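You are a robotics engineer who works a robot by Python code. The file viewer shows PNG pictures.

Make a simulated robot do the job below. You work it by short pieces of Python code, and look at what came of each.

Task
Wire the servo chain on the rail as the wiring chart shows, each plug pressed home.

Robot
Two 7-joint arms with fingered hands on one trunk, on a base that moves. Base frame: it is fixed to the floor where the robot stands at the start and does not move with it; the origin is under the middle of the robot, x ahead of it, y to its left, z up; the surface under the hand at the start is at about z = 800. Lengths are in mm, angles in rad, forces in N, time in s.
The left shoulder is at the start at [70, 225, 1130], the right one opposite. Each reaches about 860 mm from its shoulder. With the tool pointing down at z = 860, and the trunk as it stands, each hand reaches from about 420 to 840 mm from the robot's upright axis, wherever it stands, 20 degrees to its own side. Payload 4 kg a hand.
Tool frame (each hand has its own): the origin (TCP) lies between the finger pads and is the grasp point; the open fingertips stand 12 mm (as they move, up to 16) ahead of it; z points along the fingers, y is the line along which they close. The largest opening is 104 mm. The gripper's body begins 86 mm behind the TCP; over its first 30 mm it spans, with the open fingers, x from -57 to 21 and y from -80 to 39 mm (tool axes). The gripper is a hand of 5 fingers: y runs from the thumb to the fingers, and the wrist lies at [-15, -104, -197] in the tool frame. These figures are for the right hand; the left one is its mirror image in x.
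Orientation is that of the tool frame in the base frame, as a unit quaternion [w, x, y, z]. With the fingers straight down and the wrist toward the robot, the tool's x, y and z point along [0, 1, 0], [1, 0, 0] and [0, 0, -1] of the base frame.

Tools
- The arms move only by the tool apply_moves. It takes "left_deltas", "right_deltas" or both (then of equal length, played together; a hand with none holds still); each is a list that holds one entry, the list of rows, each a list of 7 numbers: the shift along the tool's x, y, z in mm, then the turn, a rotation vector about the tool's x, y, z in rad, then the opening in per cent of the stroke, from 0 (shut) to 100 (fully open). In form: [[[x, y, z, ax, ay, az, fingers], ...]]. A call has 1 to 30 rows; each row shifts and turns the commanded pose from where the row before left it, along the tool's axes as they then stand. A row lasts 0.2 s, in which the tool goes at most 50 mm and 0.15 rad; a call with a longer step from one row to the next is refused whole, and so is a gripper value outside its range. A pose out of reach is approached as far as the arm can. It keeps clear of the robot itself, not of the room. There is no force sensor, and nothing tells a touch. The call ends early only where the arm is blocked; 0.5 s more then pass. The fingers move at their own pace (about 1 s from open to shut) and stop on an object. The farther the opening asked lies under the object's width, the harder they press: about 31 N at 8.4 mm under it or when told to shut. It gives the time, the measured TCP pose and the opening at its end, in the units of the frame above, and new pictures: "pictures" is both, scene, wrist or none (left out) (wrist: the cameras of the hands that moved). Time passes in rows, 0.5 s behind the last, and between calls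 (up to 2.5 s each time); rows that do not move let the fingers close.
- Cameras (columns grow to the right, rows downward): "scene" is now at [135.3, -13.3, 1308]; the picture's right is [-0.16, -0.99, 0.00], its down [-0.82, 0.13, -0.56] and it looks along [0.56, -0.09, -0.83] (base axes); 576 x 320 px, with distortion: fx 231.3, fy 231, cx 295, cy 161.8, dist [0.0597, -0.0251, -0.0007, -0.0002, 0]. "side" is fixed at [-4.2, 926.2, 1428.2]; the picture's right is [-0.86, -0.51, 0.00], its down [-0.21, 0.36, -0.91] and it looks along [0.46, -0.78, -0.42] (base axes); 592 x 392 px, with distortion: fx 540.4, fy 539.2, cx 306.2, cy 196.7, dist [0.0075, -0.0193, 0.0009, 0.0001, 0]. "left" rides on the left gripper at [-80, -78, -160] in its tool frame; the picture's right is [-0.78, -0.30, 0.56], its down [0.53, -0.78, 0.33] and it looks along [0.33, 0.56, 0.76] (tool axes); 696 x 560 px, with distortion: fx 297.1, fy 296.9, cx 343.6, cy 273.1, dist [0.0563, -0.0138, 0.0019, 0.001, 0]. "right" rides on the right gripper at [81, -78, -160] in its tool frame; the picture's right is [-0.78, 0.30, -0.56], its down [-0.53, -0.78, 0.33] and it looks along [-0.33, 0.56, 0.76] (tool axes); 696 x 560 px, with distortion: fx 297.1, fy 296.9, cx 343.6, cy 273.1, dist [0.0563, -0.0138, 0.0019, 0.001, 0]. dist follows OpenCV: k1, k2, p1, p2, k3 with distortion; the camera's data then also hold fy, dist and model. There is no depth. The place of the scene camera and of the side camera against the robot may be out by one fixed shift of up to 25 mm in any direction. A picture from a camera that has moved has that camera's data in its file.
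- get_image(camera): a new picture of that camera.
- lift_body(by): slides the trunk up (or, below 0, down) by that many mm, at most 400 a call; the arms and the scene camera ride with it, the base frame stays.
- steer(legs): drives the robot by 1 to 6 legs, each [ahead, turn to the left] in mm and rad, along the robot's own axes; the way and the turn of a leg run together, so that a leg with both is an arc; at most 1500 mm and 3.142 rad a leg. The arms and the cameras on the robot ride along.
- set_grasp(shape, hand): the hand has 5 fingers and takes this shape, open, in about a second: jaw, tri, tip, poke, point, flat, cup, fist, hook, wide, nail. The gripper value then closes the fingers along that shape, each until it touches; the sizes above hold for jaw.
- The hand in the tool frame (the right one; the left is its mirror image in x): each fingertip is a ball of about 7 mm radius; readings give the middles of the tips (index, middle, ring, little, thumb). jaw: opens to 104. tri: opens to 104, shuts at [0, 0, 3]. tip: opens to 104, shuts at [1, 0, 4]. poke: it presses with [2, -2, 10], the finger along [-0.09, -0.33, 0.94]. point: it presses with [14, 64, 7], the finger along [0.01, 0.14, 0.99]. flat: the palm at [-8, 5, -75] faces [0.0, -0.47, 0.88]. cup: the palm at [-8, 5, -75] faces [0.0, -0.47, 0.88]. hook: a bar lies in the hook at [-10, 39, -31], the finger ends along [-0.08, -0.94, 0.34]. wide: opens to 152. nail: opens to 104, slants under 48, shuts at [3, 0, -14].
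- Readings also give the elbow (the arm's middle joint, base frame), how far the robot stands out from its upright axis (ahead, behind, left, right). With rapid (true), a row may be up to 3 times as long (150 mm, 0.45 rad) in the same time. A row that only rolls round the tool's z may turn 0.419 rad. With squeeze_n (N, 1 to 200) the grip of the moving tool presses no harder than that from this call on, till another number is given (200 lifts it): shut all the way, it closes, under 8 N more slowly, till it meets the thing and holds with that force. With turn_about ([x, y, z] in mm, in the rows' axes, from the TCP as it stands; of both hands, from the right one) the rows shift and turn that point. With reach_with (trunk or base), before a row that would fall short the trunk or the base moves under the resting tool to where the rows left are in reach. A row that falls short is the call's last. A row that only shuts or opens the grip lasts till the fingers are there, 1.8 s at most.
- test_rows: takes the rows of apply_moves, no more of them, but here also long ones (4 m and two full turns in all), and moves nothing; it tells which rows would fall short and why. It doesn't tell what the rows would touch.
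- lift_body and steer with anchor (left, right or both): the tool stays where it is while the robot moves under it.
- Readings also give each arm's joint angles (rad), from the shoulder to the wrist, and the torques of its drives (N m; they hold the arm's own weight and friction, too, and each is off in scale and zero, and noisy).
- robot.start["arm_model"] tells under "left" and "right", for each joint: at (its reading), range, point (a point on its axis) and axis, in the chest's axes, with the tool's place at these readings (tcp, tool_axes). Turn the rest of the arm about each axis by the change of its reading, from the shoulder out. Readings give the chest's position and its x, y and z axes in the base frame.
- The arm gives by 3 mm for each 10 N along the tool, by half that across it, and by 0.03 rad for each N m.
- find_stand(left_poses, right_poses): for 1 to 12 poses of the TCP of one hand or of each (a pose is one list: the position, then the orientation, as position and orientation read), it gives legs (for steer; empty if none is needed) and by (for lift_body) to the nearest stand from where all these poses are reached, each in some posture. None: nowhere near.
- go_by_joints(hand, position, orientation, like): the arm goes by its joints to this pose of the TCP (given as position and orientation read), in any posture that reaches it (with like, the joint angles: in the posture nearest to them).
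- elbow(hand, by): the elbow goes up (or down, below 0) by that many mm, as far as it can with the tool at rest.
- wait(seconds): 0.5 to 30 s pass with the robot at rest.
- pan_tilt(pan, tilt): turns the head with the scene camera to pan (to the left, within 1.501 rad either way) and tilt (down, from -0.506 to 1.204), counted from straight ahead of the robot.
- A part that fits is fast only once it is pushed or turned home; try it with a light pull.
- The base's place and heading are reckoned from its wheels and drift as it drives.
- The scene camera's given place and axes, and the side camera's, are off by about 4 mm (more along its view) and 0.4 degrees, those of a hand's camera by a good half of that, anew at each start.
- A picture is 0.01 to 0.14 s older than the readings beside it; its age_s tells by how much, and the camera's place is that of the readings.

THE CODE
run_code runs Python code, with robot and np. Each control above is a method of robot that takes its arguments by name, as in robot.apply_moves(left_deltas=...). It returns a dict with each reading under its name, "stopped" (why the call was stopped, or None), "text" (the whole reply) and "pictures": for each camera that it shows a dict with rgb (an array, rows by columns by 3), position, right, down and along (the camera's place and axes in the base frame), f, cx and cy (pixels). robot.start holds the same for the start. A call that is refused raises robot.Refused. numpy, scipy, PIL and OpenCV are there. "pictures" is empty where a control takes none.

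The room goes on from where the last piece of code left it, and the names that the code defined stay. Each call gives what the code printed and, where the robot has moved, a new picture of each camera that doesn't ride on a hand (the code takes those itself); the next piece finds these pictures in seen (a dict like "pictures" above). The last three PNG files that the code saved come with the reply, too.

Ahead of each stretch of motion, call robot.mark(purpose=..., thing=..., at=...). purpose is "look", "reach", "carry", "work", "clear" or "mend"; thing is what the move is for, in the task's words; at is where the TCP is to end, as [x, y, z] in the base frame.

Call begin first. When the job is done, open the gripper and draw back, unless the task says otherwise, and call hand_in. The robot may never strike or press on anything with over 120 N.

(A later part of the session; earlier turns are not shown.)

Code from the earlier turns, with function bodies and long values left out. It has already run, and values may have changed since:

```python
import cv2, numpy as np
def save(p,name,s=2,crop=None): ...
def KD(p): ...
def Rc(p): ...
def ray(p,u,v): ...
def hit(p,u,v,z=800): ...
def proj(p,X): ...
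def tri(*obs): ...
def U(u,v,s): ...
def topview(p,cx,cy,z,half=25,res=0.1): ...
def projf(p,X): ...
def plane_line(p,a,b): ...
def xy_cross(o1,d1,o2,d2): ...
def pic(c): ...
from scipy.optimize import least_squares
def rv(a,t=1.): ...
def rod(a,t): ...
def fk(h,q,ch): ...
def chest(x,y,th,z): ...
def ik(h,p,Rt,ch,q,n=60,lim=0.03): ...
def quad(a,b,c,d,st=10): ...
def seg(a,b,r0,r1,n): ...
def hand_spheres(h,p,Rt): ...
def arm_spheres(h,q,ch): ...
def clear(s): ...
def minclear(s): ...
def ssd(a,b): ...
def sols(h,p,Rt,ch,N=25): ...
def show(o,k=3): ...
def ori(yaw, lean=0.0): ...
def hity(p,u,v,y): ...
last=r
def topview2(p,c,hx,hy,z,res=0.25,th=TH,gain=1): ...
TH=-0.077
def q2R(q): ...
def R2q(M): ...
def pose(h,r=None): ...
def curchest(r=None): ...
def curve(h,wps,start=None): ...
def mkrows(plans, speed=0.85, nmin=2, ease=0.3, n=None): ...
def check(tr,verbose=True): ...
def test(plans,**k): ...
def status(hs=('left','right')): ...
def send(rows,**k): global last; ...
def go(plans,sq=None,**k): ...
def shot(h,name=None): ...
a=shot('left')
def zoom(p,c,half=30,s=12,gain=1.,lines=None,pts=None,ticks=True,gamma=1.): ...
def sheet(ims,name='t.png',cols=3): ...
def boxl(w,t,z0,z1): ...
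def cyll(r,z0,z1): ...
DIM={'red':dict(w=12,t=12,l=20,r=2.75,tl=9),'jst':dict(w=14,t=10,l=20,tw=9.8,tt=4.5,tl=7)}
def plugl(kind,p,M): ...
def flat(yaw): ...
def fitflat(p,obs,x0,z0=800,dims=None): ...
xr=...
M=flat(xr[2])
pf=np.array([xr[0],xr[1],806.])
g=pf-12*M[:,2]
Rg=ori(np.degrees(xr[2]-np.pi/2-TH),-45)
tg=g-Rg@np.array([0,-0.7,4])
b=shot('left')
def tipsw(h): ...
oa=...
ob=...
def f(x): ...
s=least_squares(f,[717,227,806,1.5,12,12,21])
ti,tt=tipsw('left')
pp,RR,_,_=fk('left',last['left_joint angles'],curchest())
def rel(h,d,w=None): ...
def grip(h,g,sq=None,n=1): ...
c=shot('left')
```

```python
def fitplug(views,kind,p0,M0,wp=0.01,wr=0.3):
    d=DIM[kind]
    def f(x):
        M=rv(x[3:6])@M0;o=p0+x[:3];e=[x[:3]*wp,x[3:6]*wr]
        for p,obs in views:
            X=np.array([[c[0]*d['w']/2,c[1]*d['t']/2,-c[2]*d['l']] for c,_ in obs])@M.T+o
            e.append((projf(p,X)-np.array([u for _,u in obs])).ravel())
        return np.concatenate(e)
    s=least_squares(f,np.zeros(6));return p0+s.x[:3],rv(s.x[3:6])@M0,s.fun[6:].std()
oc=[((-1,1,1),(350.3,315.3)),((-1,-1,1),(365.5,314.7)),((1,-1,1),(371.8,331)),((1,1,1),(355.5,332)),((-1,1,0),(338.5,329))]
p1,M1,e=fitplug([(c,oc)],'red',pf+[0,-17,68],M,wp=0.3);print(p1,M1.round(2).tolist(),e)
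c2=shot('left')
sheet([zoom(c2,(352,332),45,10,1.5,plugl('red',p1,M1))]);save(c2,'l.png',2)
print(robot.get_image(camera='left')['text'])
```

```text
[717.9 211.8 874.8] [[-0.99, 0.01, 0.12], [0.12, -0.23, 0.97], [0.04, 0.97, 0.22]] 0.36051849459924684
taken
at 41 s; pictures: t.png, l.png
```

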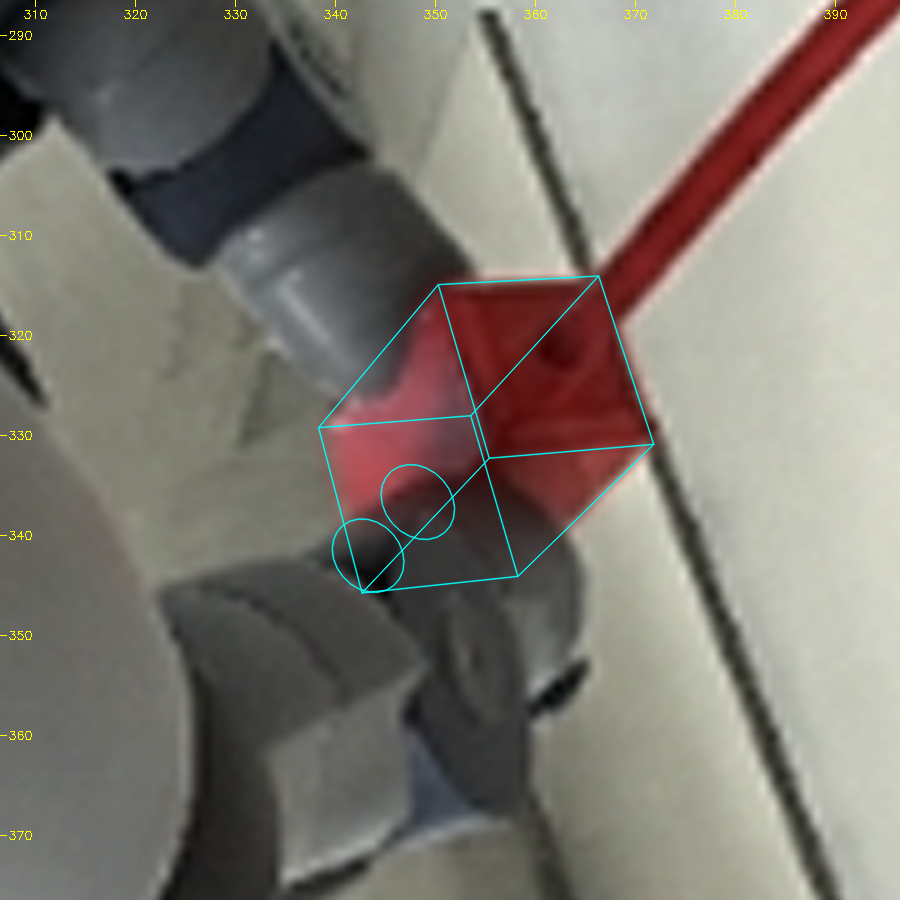

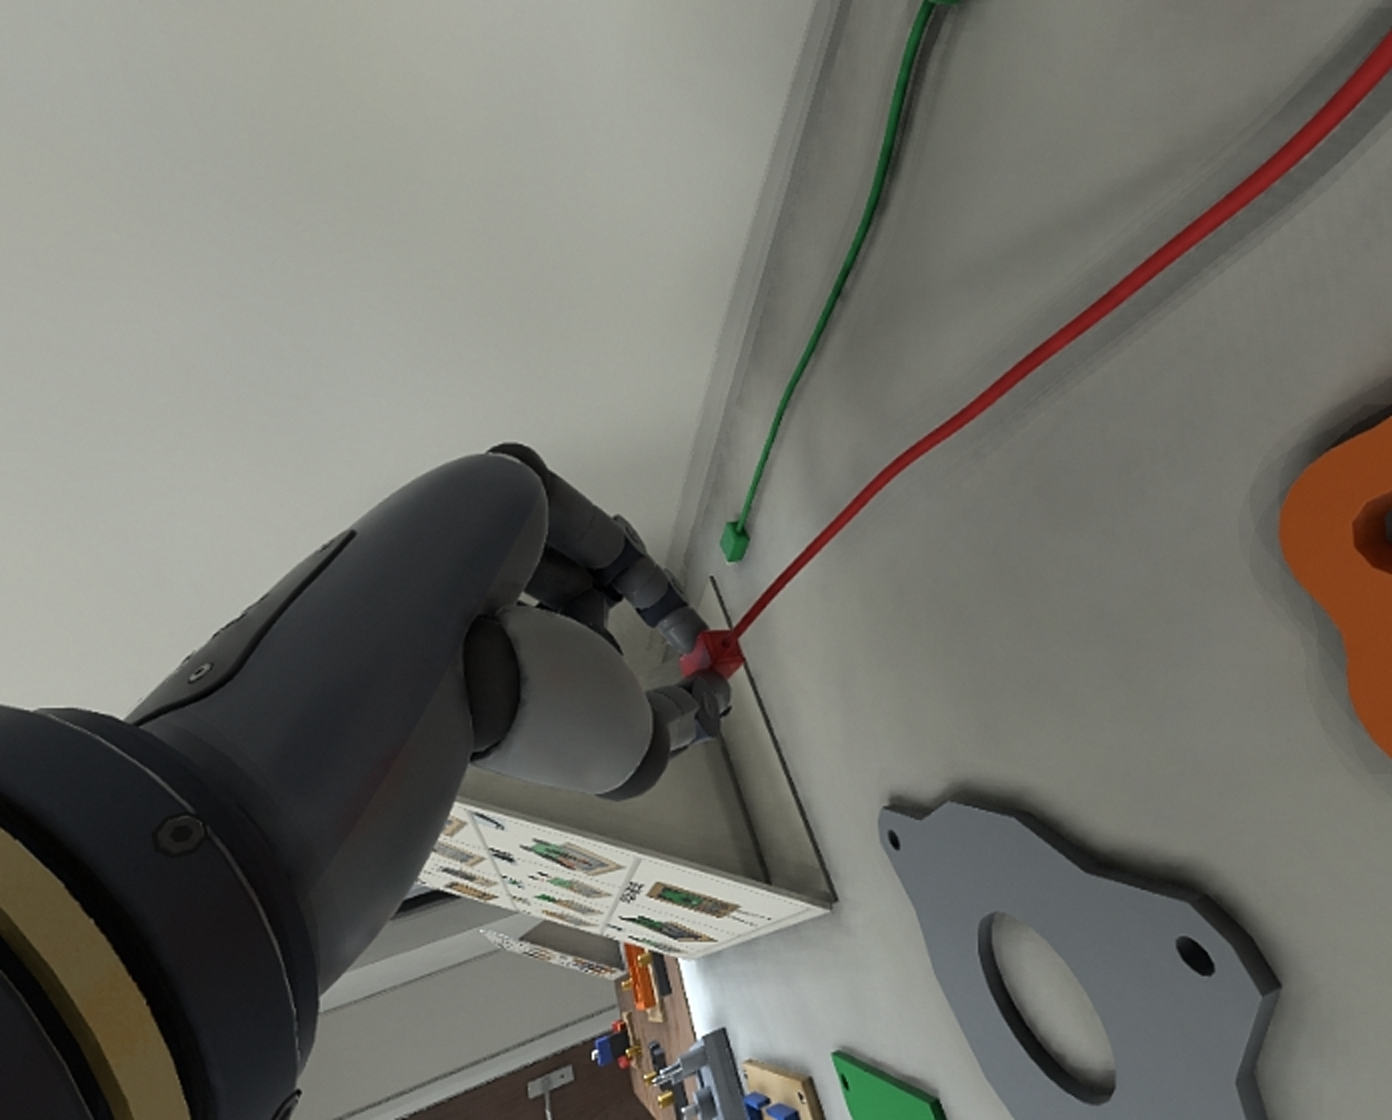

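```python
pl={'left':[((705,120,1020),ori(0,-30)),((670,50,1150),ori(0,-15)),((560,-130,1200),ori(0,-5)),((530,-280,1190),ori(0,0))],
    'right':[((545,-606,1215),ori(20,-5),90),((545,-600,1185),ori(45,-10),75),((540,-590,1140),ori(70,-15),60),((530,-570,1080),ori(90,-20),45)]}
test(pl,speed=0.7)
```

```text
rows 28 ikerr 0.0001 mutual 227
  left clear (71, 'drive', 0) low 868 q [1.51, 0.5, -1.24, 2.4, 1.1, -1.98, 1.71] elbow [ 535.2   23.1 1307.7]
  right clear (79, 'wallR', 10) low 1069 q [0.91, 0.95, -0.85, 1.72, 1.94, -1.62, -0.78] elbow [ 327.1 -812.1 1205.9]
every row is in reach
at 43 s; pictures: scene, side
```

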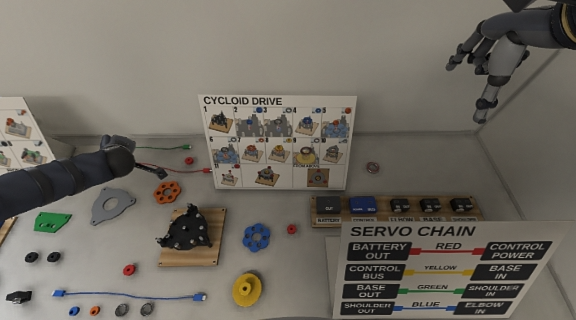

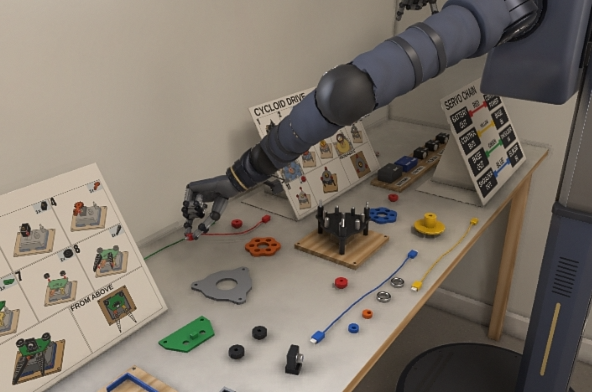

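```python
go({'left':[((708,120,1020),ori(0,-30)),((670,50,1150),ori(-5,-15))]},speed=0.6)
c=shot('left');sd=pic('side');sc=pic('scene')
save(c,'l.png',2);save(sd,'side.png',3)
sheet([zoom(c,(352,332),45,10,1.5)])
```

```text
left err [-0.5  0.1  0.7] [0.06, -0.32, -0.04]
left [669.5, 50.1, 1150.7] open 10.5 q [1.274, 1.422, -1.164, 2.089, 1.028, -1.271, 0.55] elb [321.8, 227.2, 1307.5]
at 49 s; pictures: scene, side, l.png, side.png, t.png
```

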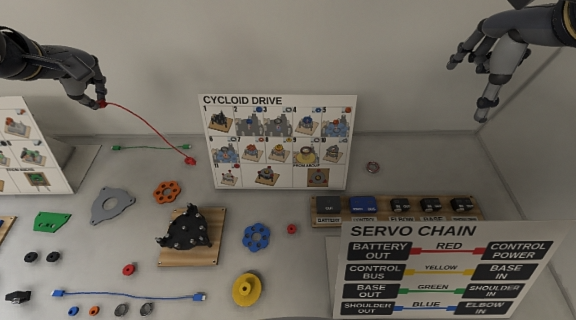

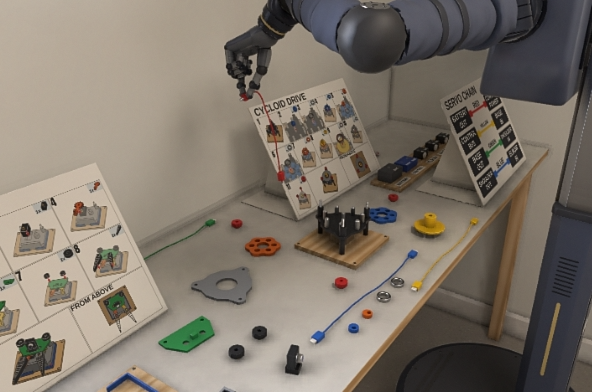

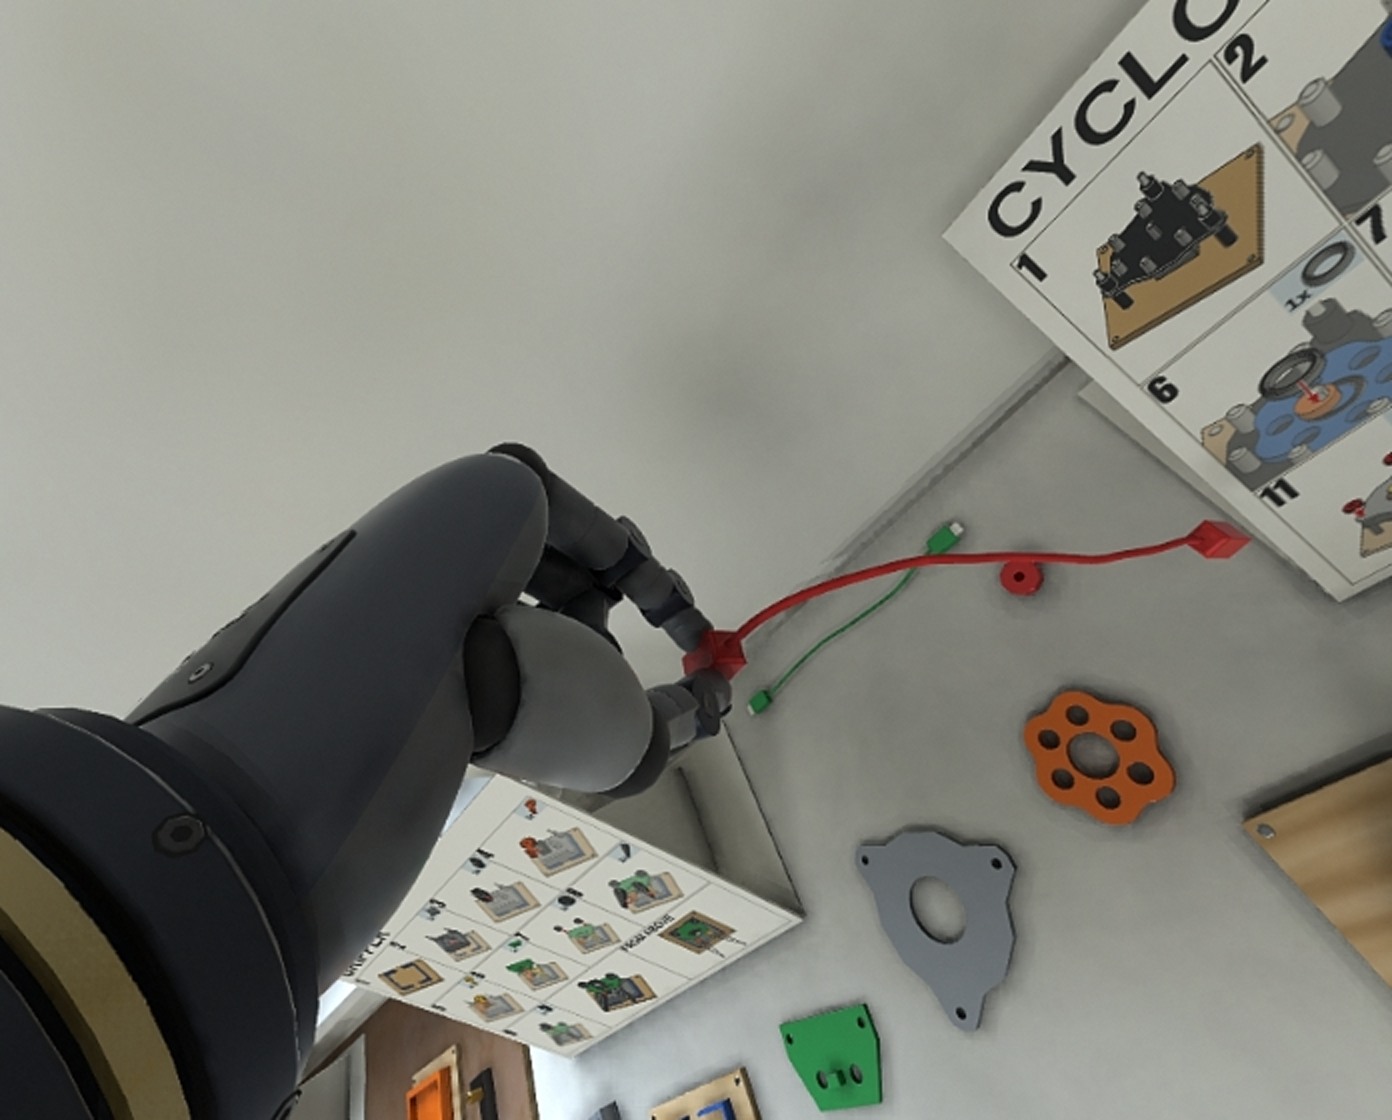

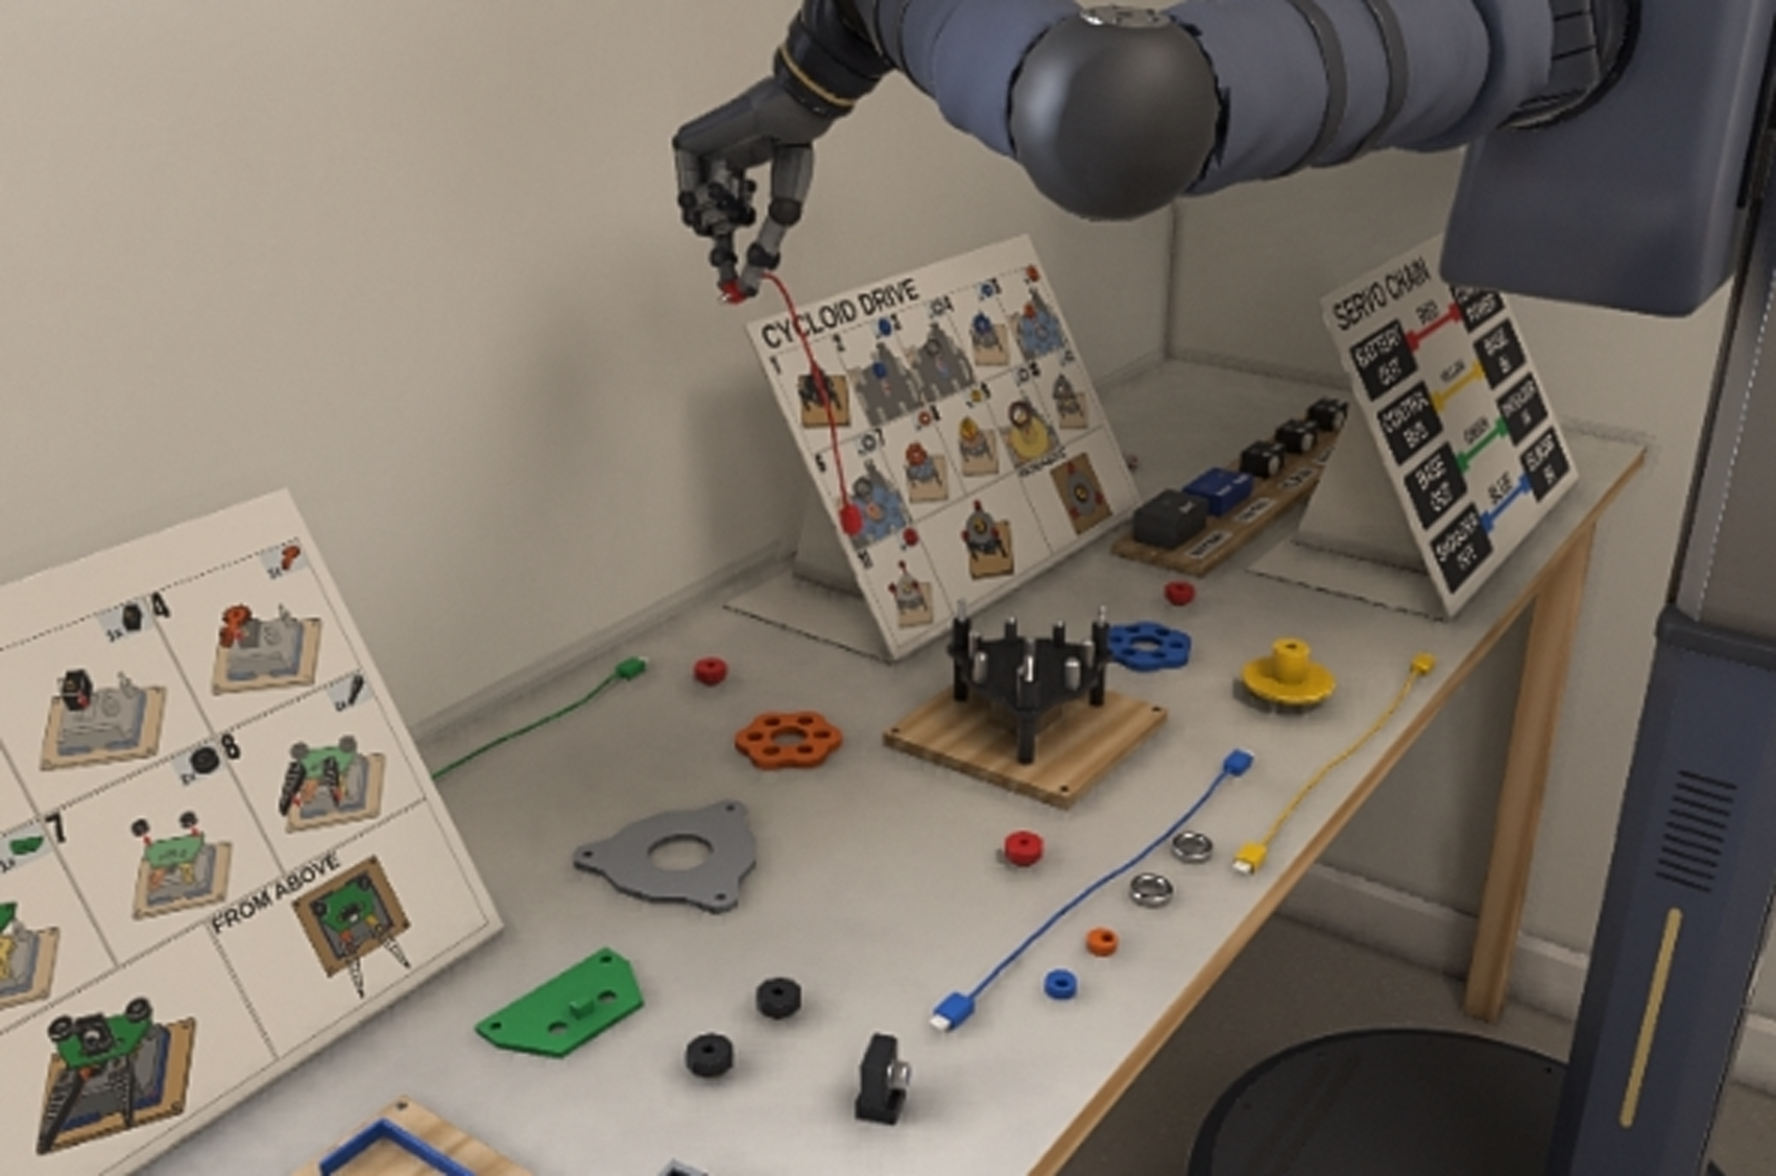

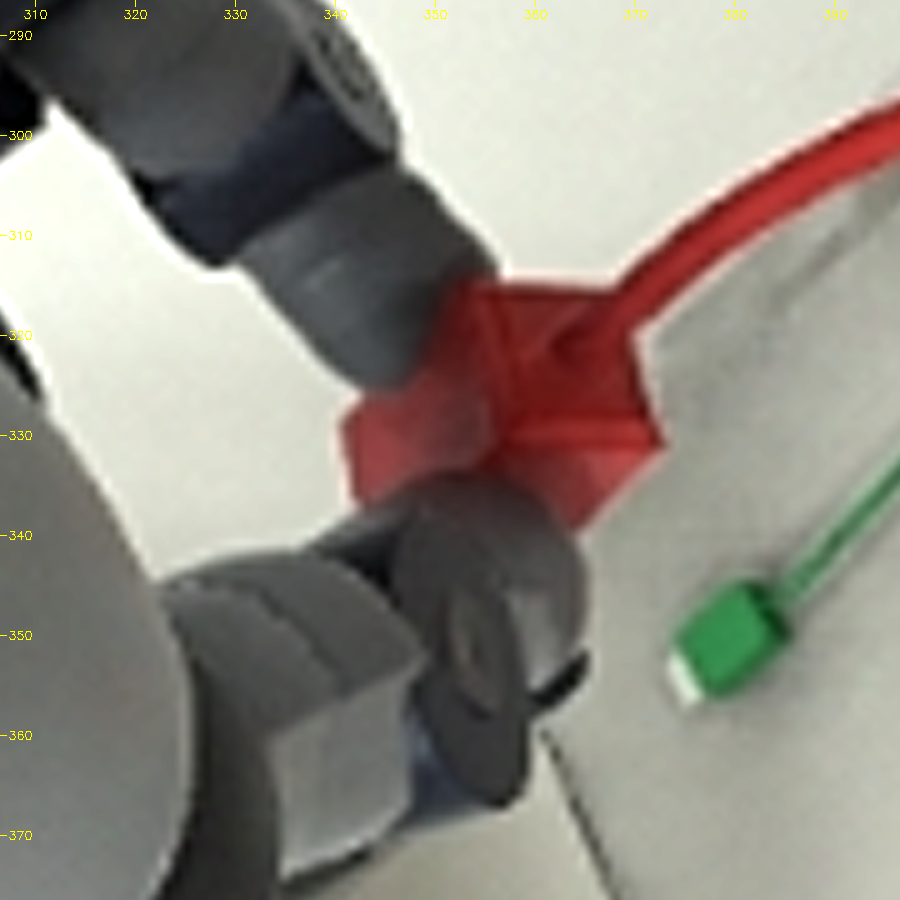

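```python
print(last['left_fingertips'])
grip('left',0,sq=10)
c3=shot('left')
sheet([zoom(x,(352,332),30,10,1.5) for x in (c2,c,c3)])
print(tri((c3,*U(1217,540,2)),(sd,*U(850,519,3)),(sc,190,161)))
```

```text
[[-1.4, 10.7, 4.3], [8.0, -2.1, -59.8], [25.0, -4.6, -64.5], [36.9, -4.5, -69.8], [0.7, -9.9, 2.1]]
left opening 11.3 [-1.4, 10.7, 3.9] [-2.0, -12.1, 3.0] [669.7, 50.4, 1150.5]
(array([649.3, -64.9, 945.6]), array([7.3, 3.9, 6.1]))
at 53 s; pictures: scene, side, t.png
```

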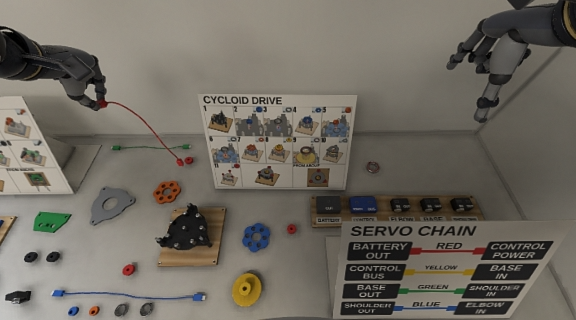

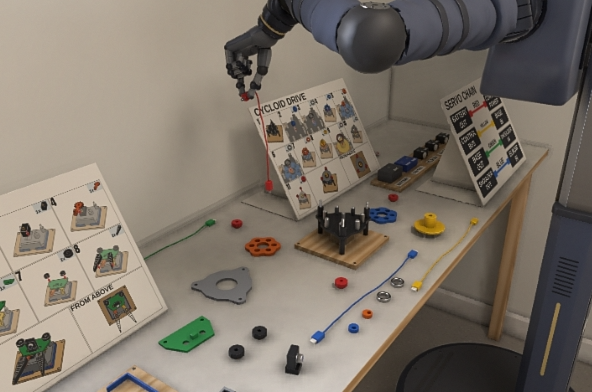

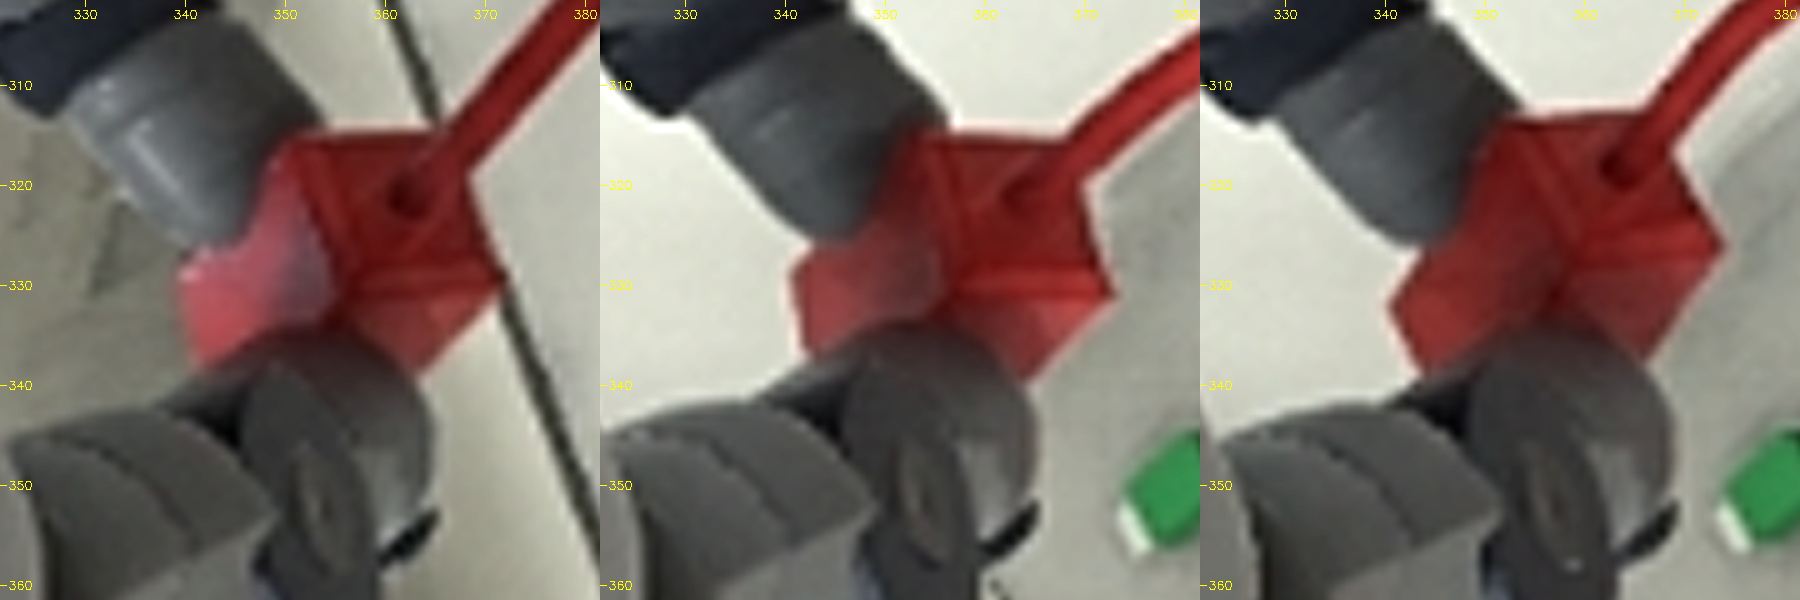

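```python
import time
def redblob(p,c,half=40,col='red'):
    im=p['rgb'].astype(float);m=colmask(im,col);u0,v0=int(c[0])-half,int(c[1])-half
    mm=cv2.blur(m,(7,7))[v0:v0+2*half,u0:u0+2*half];k=np.unravel_index(mm.argmax(),mm.shape)
    v,u=k[0]+v0,k[1]+u0;w=(cv2.blur(m,(5,5))[v-12:v+13,u-12:u+13]>0.6)*1.;Y,X=np.mgrid[v-12:v+13,u-12:u+13]
    return np.array([(w*X).sum()/w.sum(),(w*Y).sum()/w.sum()])
def colmask(im,col):
    im=im.astype(float)+3;r,g,b=im[...,0],im[...,1],im[...,2];s=r+g+b
    if col=='red':return np.clip(((r-g)/s-0.08)/0.25,0,1)
    if col=='green':return np.clip(((g-r)/s-0.04)/0.2,0,1)
    if col=='blue':return np.clip(((b-r)/s-0.1)/0.25,0,1)
    if col=='yellow':return np.clip(((np.minimum(r,g)-b)/s-0.08)/0.2,0,1)
ims=[]
for i in range(6):
    r=robot.get_image(camera='left');p=r['pictures']['left'];ims.append(zoom(p,(585,290),60,4));print(r.keys() if i==0 else '',p['age_s'])
ims[-1]=zoom(p,(352,332),30,8,1.5)
sheet(ims)
```

```text
dict_keys(['stopped', 'text', 'taken', 'pictures']) 0.024
 0.023
 0.028
 0.048
 0.023
 0.033
at 56 s; pictures: t.png
```

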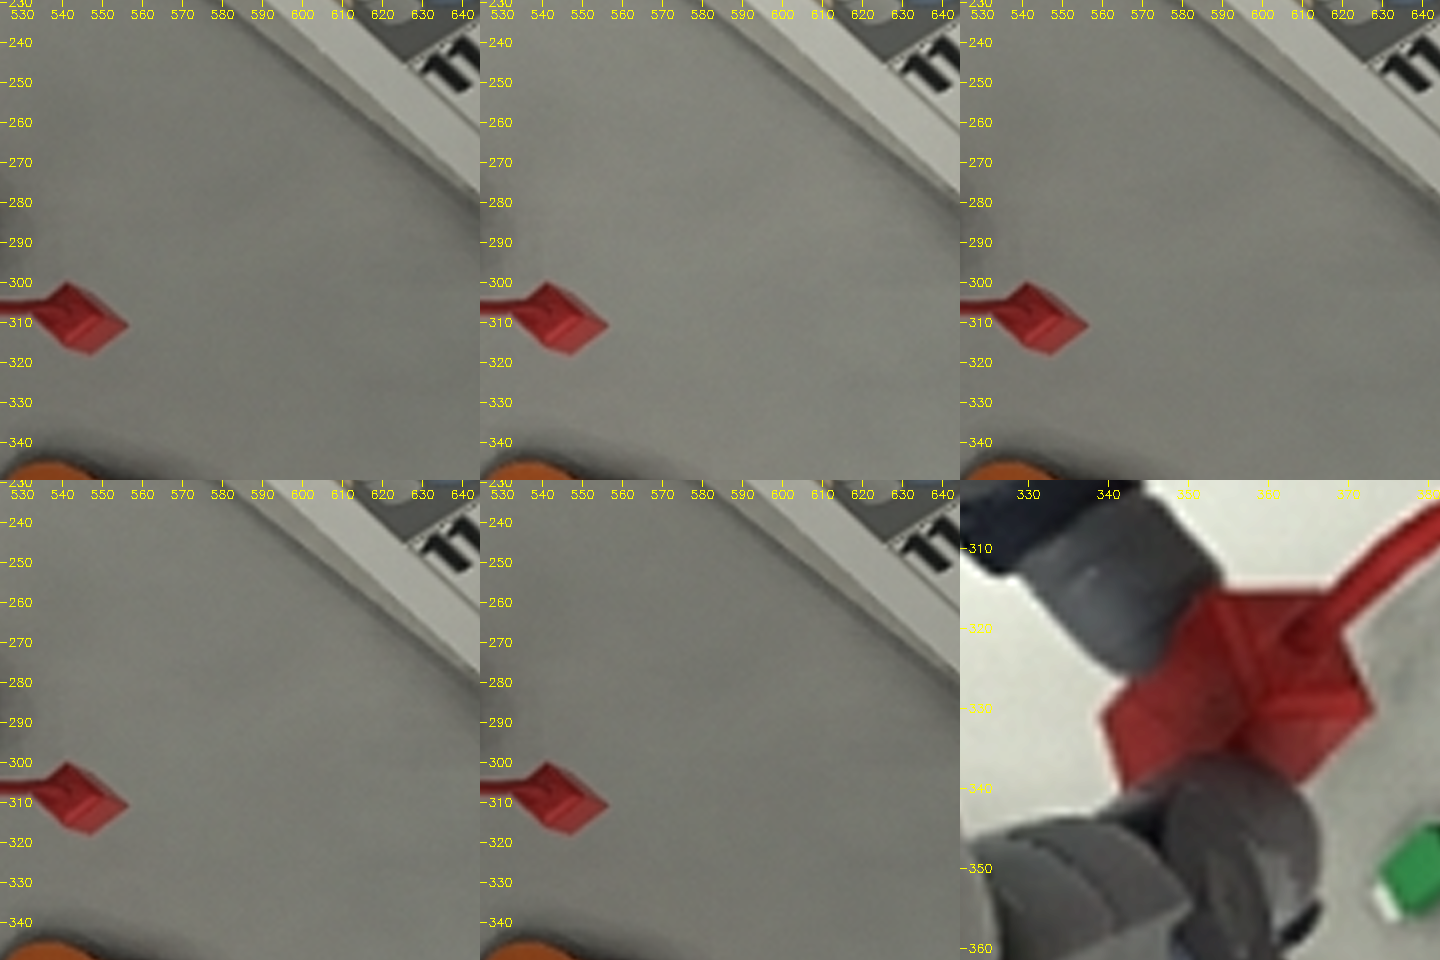

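```python
ims=[]
for i in range(8):
    last=robot.wait(seconds=0.6);p=pic('left');print(last['clock'],last['left_opening'],redblob(p,(560,295),60),last['left_position'],last['left_fingertips'][0],last['left_fingertips'][4],p['position'])
    ims.append(zoom(p,(352,332),28,8,1.5))
sheet(ims,cols=4)
```

```text
58.4 12.6 [510.3 287.7] [669.7, 50.4, 1150.5] [-1.4, 10.7, 3.9] [0.1, -12.2, 2.1] [ 572.8  -54.5 1283.2]
59.4 9.3 [543.1 309.3] [669.7, 50.4, 1150.5] [-1.3, 12.3, 4.9] [1.4, -10.9, 2.6] [ 572.8  -54.5 1283.2]
60.3 10.5 [510.3 287.7] [669.7, 50.4, 1150.5] [-1.3, 12.3, 4.9] [0.1, -11.0, 2.0] [ 572.8  -54.5 1283.2]
61.3 10.5 [510.3 287.7] [669.7, 50.4, 1150.5] [-1.3, 12.3, 4.9] [0.1, -11.0, 2.0] [ 572.8  -54.5 1283.2]
62.2 10.5 [510.3 287.7] [669.7, 50.4, 1150.5] [-1.3, 12.3, 4.9] [0.1, -11.0, 2.0] [ 572.8  -54.5 1283.2]
63.2 10.5 [510.3 287.9] [669.7, 50.4, 1150.5] [-1.3, 12.3, 4.9] [0.1, -11.0, 2.0] [ 572.8  -54.5 1283.2]
64.1 10.5 [543.7 312.9] [669.7, 50.4, 1150.5] [-1.3, 12.3, 4.9] [0.1, -11.0, 2.0] [ 572.8  -54.5 1283.2]
65.0 10.5 [543.6 312.9] [669.7, 50.4, 1150.5] [-1.3, 12.3, 4.9] [0.1, -11.0, 2.0] [ 572.8  -54.5 1283.2]
at 65 s; pictures: scene, side, t.png
```

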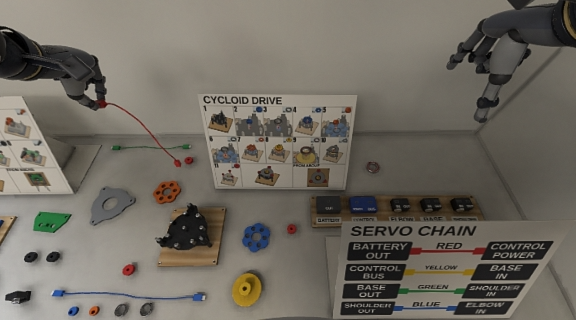

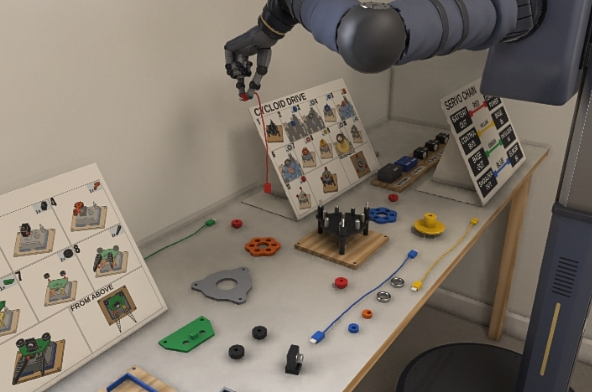

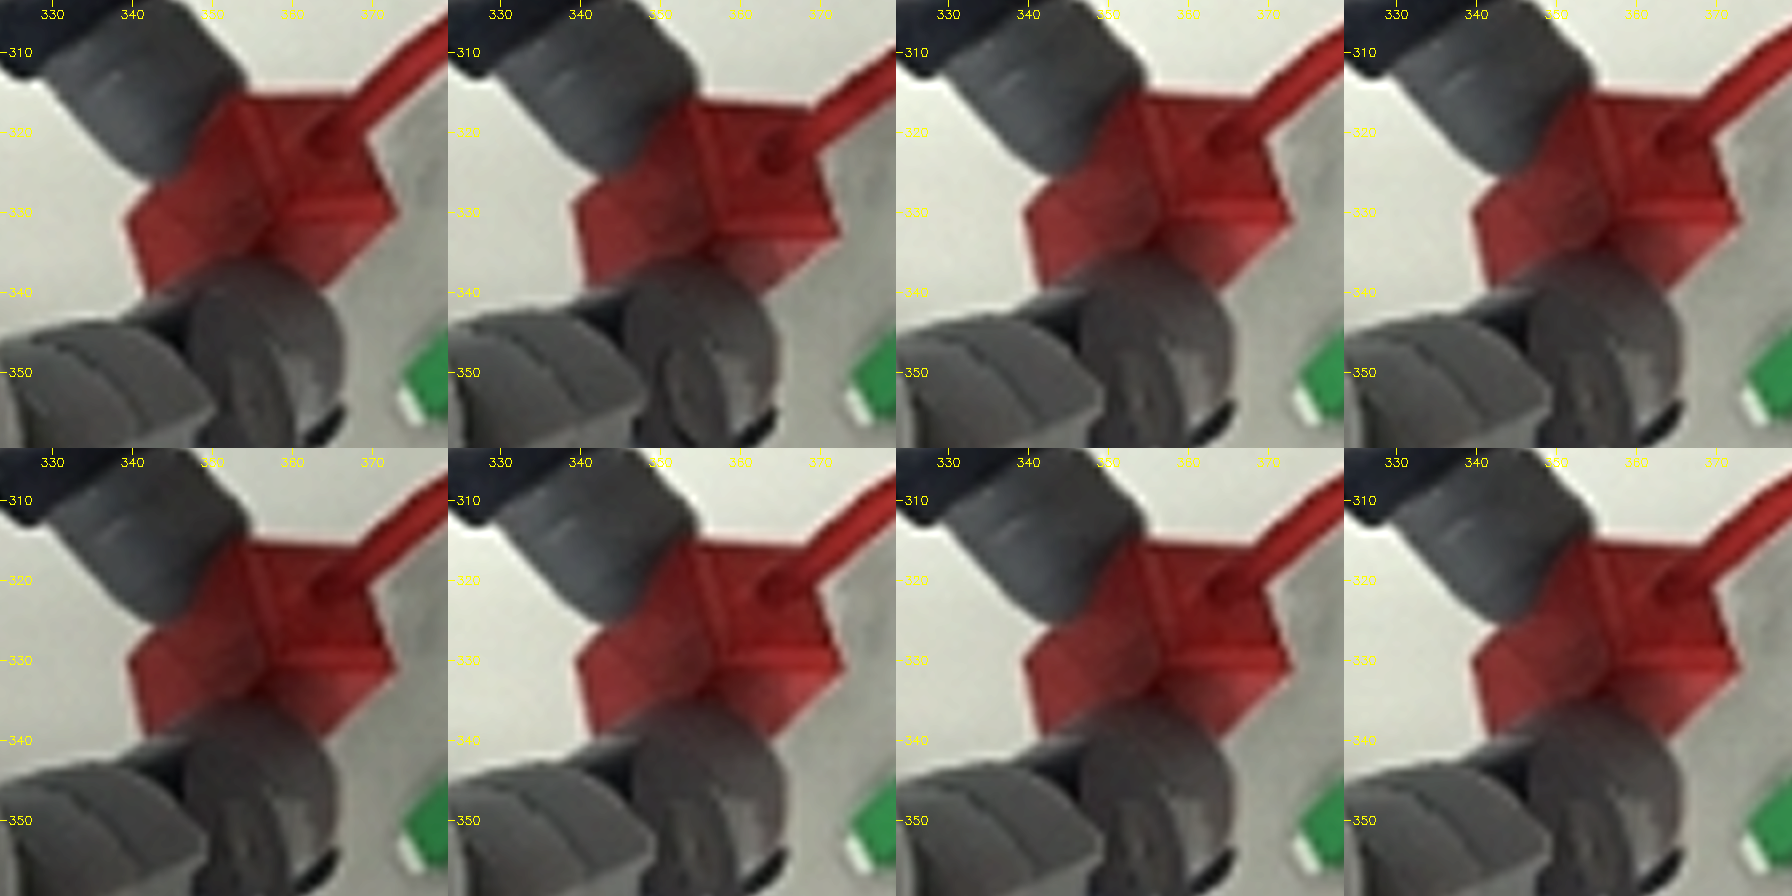

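```python
pl={'left':[((590,-100,1185),ori(-18,-12)),((545,-290,1190),ori(-30,-10))],
    'right':[((550,-560,1170),ori(30,-10),75),((560,-450,1040),ori(60,-20),45)]}
test(pl,speed=0.8,n=15)
```

```text
rows 15 ikerr 0.0 mutual 144
  left clear (155, 'wallB', 0) low 1140 q [1.49, 0.55, -1.22, 2.35, 1.06, -1.76, 1.09] elbow [ 526.9   41.1 1301.8]
  right clear (51, 'chart', 15) low 1029 q [0.84, 0.84, -0.94, 1.92, 1.56, -1.16, -0.11] elbow [ 339.9 -787.2 1171.6]
every row is in reach
at 67 s; pictures: scene, side
```

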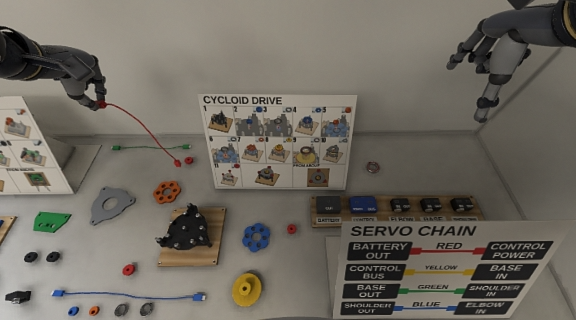

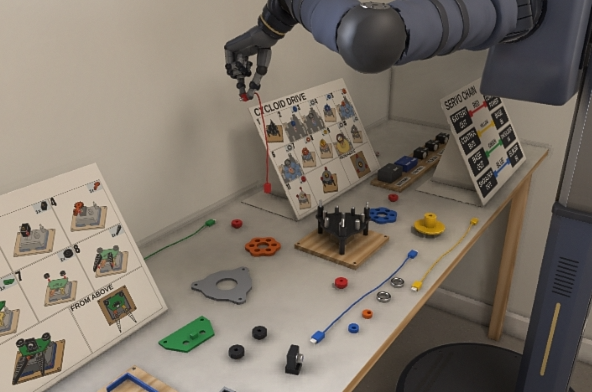

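```python
pl={'left':[((590,-100,1185),ori(-18,-12)),((545,-290,1190),ori(-30,-10))],
    'right':[((555,-550,1170),ori(30,-10),75),((570,-425,1050),ori(60,-20),45)]}
go(pl,speed=0.8,n=15)
last=robot.wait(seconds=2)
a=shot('left');b=shot('right')
save(a,'l.png',2);save(b,'r.png',2)
```

```text
left err [-0.6  0.   0.7] [-0.4, 0.32, 0.17]
right err [ 0.7 -1.2 -1.3] [-0.1, 0.3, -0.17]
left [544.4, -290.0, 1190.7] open 10.1 q [1.513, 0.562, -1.243, 2.356, 1.077, -1.733, 1.107] elb [526.7, 46.3, 1310.4]
right [570.7, -426.2, 1048.7] open 43.5 q [0.869, 0.759, -0.946, 1.894, 1.518, -1.194, -0.049] elb [362.7, -769.4, 1167.3]
at 75 s; pictures: scene, side, l.png, r.png
```

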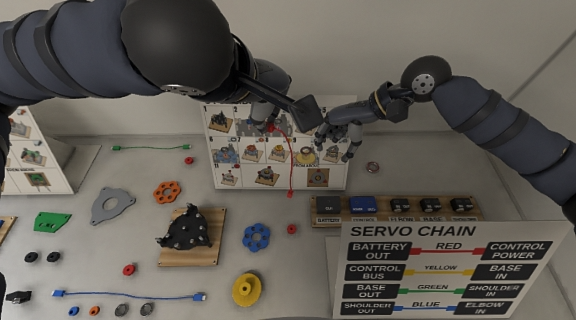

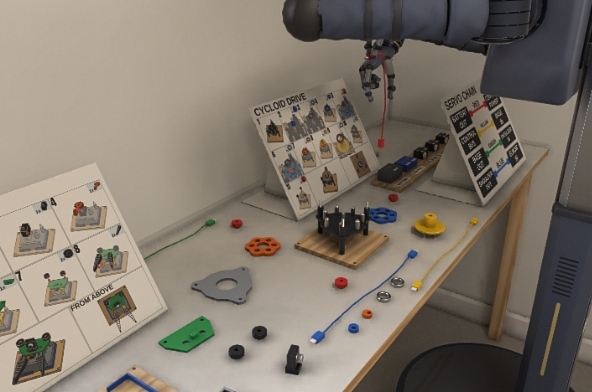

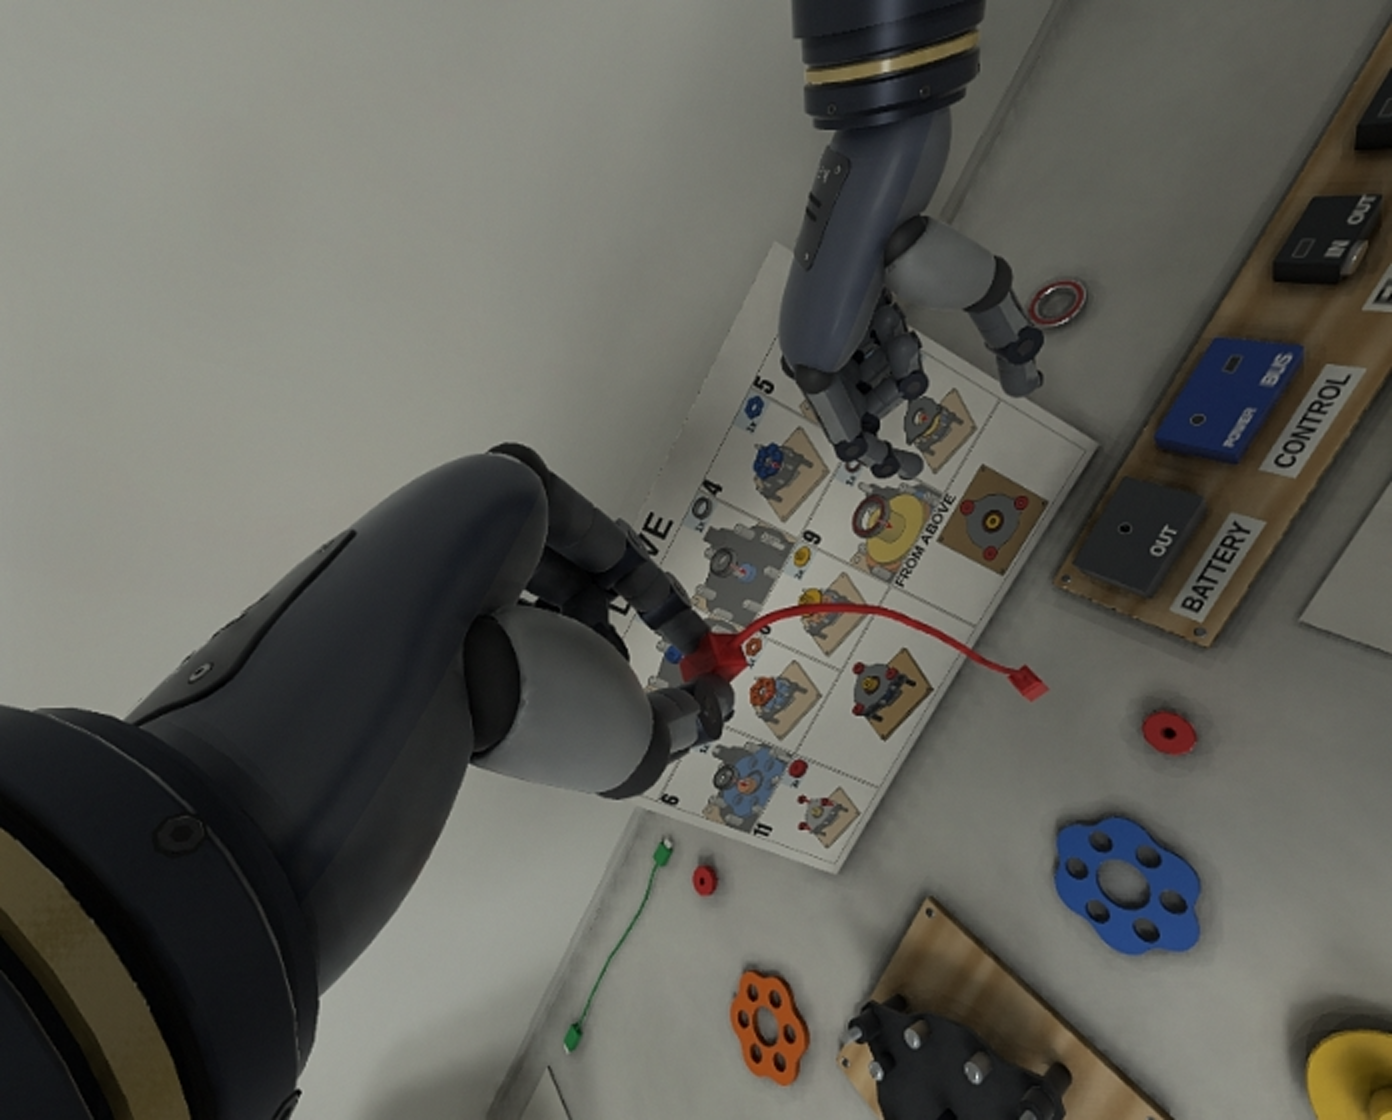

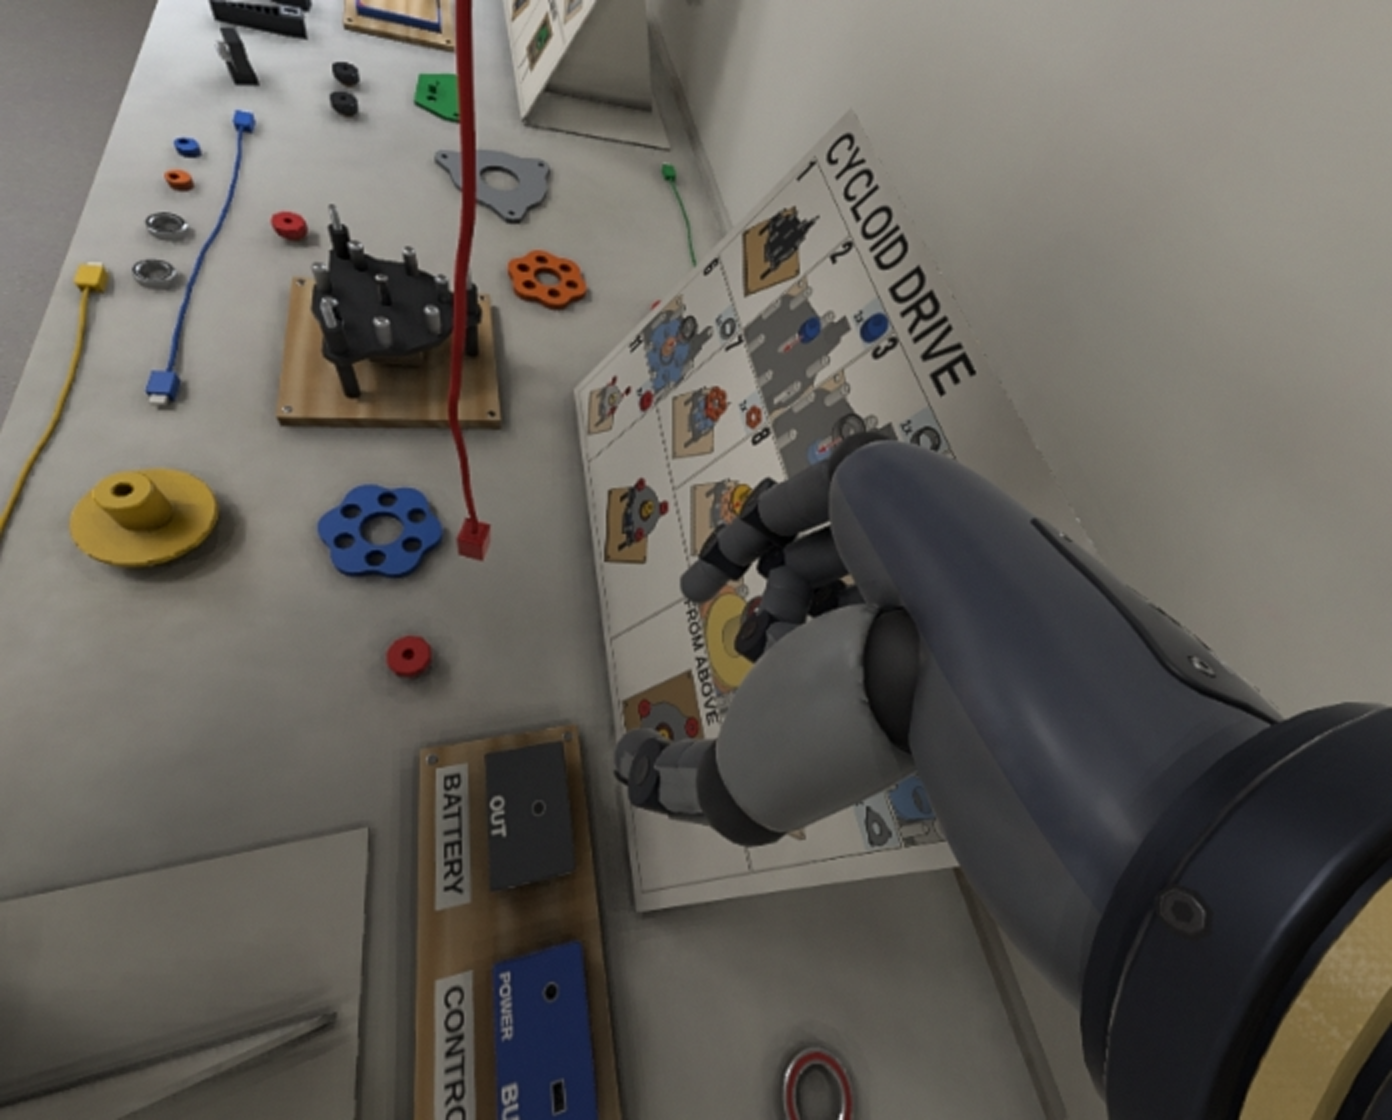

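```python
ims=[]
for i in range(3):
    last=robot.wait(seconds=0.5 if i<2 else 0.8);a=shot('left');b=shot('right')
    ua=redblob(a,(514,341),25);ub=redblob(b,(237,270),25);X,e=tri((a,*ua),(b,*ub));print(last['clock'],ua,ub,X,e)
sheet([zoom(a,ua,18,16,1.5),zoom(b,ub,18,16,1.5),zoom(b,(335,335),72,4,1.5,pts=tipsw('right')),zoom(a,(485,210),48,6,1.5,pts=tipsw('right'))],cols=2)
print('sock',tri((a,*U(1125,528,2)),(b,*U(538,808,2))),tri((a,*U(1197,418,2)),(b,*U(550,990,2))),tri((a,*U(1233,363,2)),(b,*U(558,1097,2))))
```

```text
77.2 [519.1 330.3] [236.3 278.4] [ 518.3 -328.7  957.5] [2. 2.]
77.7 [519.1 330.3] [236.3 278.3] [ 518.2 -328.7  957.7] [2. 2.]
78.5 [519.1 330.3] [236.3 278.1] [ 518.2 -328.7  958.1] [1.9 1.9]
sock (array([ 537. , -434.5,  843.4]), array([1.6, 1.6])) (array([ 529.9, -518.6,  837.8]), array([1.6, 1.6])) (array([ 527.1, -560.2,  832.9]), array([1.6, 1.6]))
at 78 s; pictures: scene, side, t.png
```

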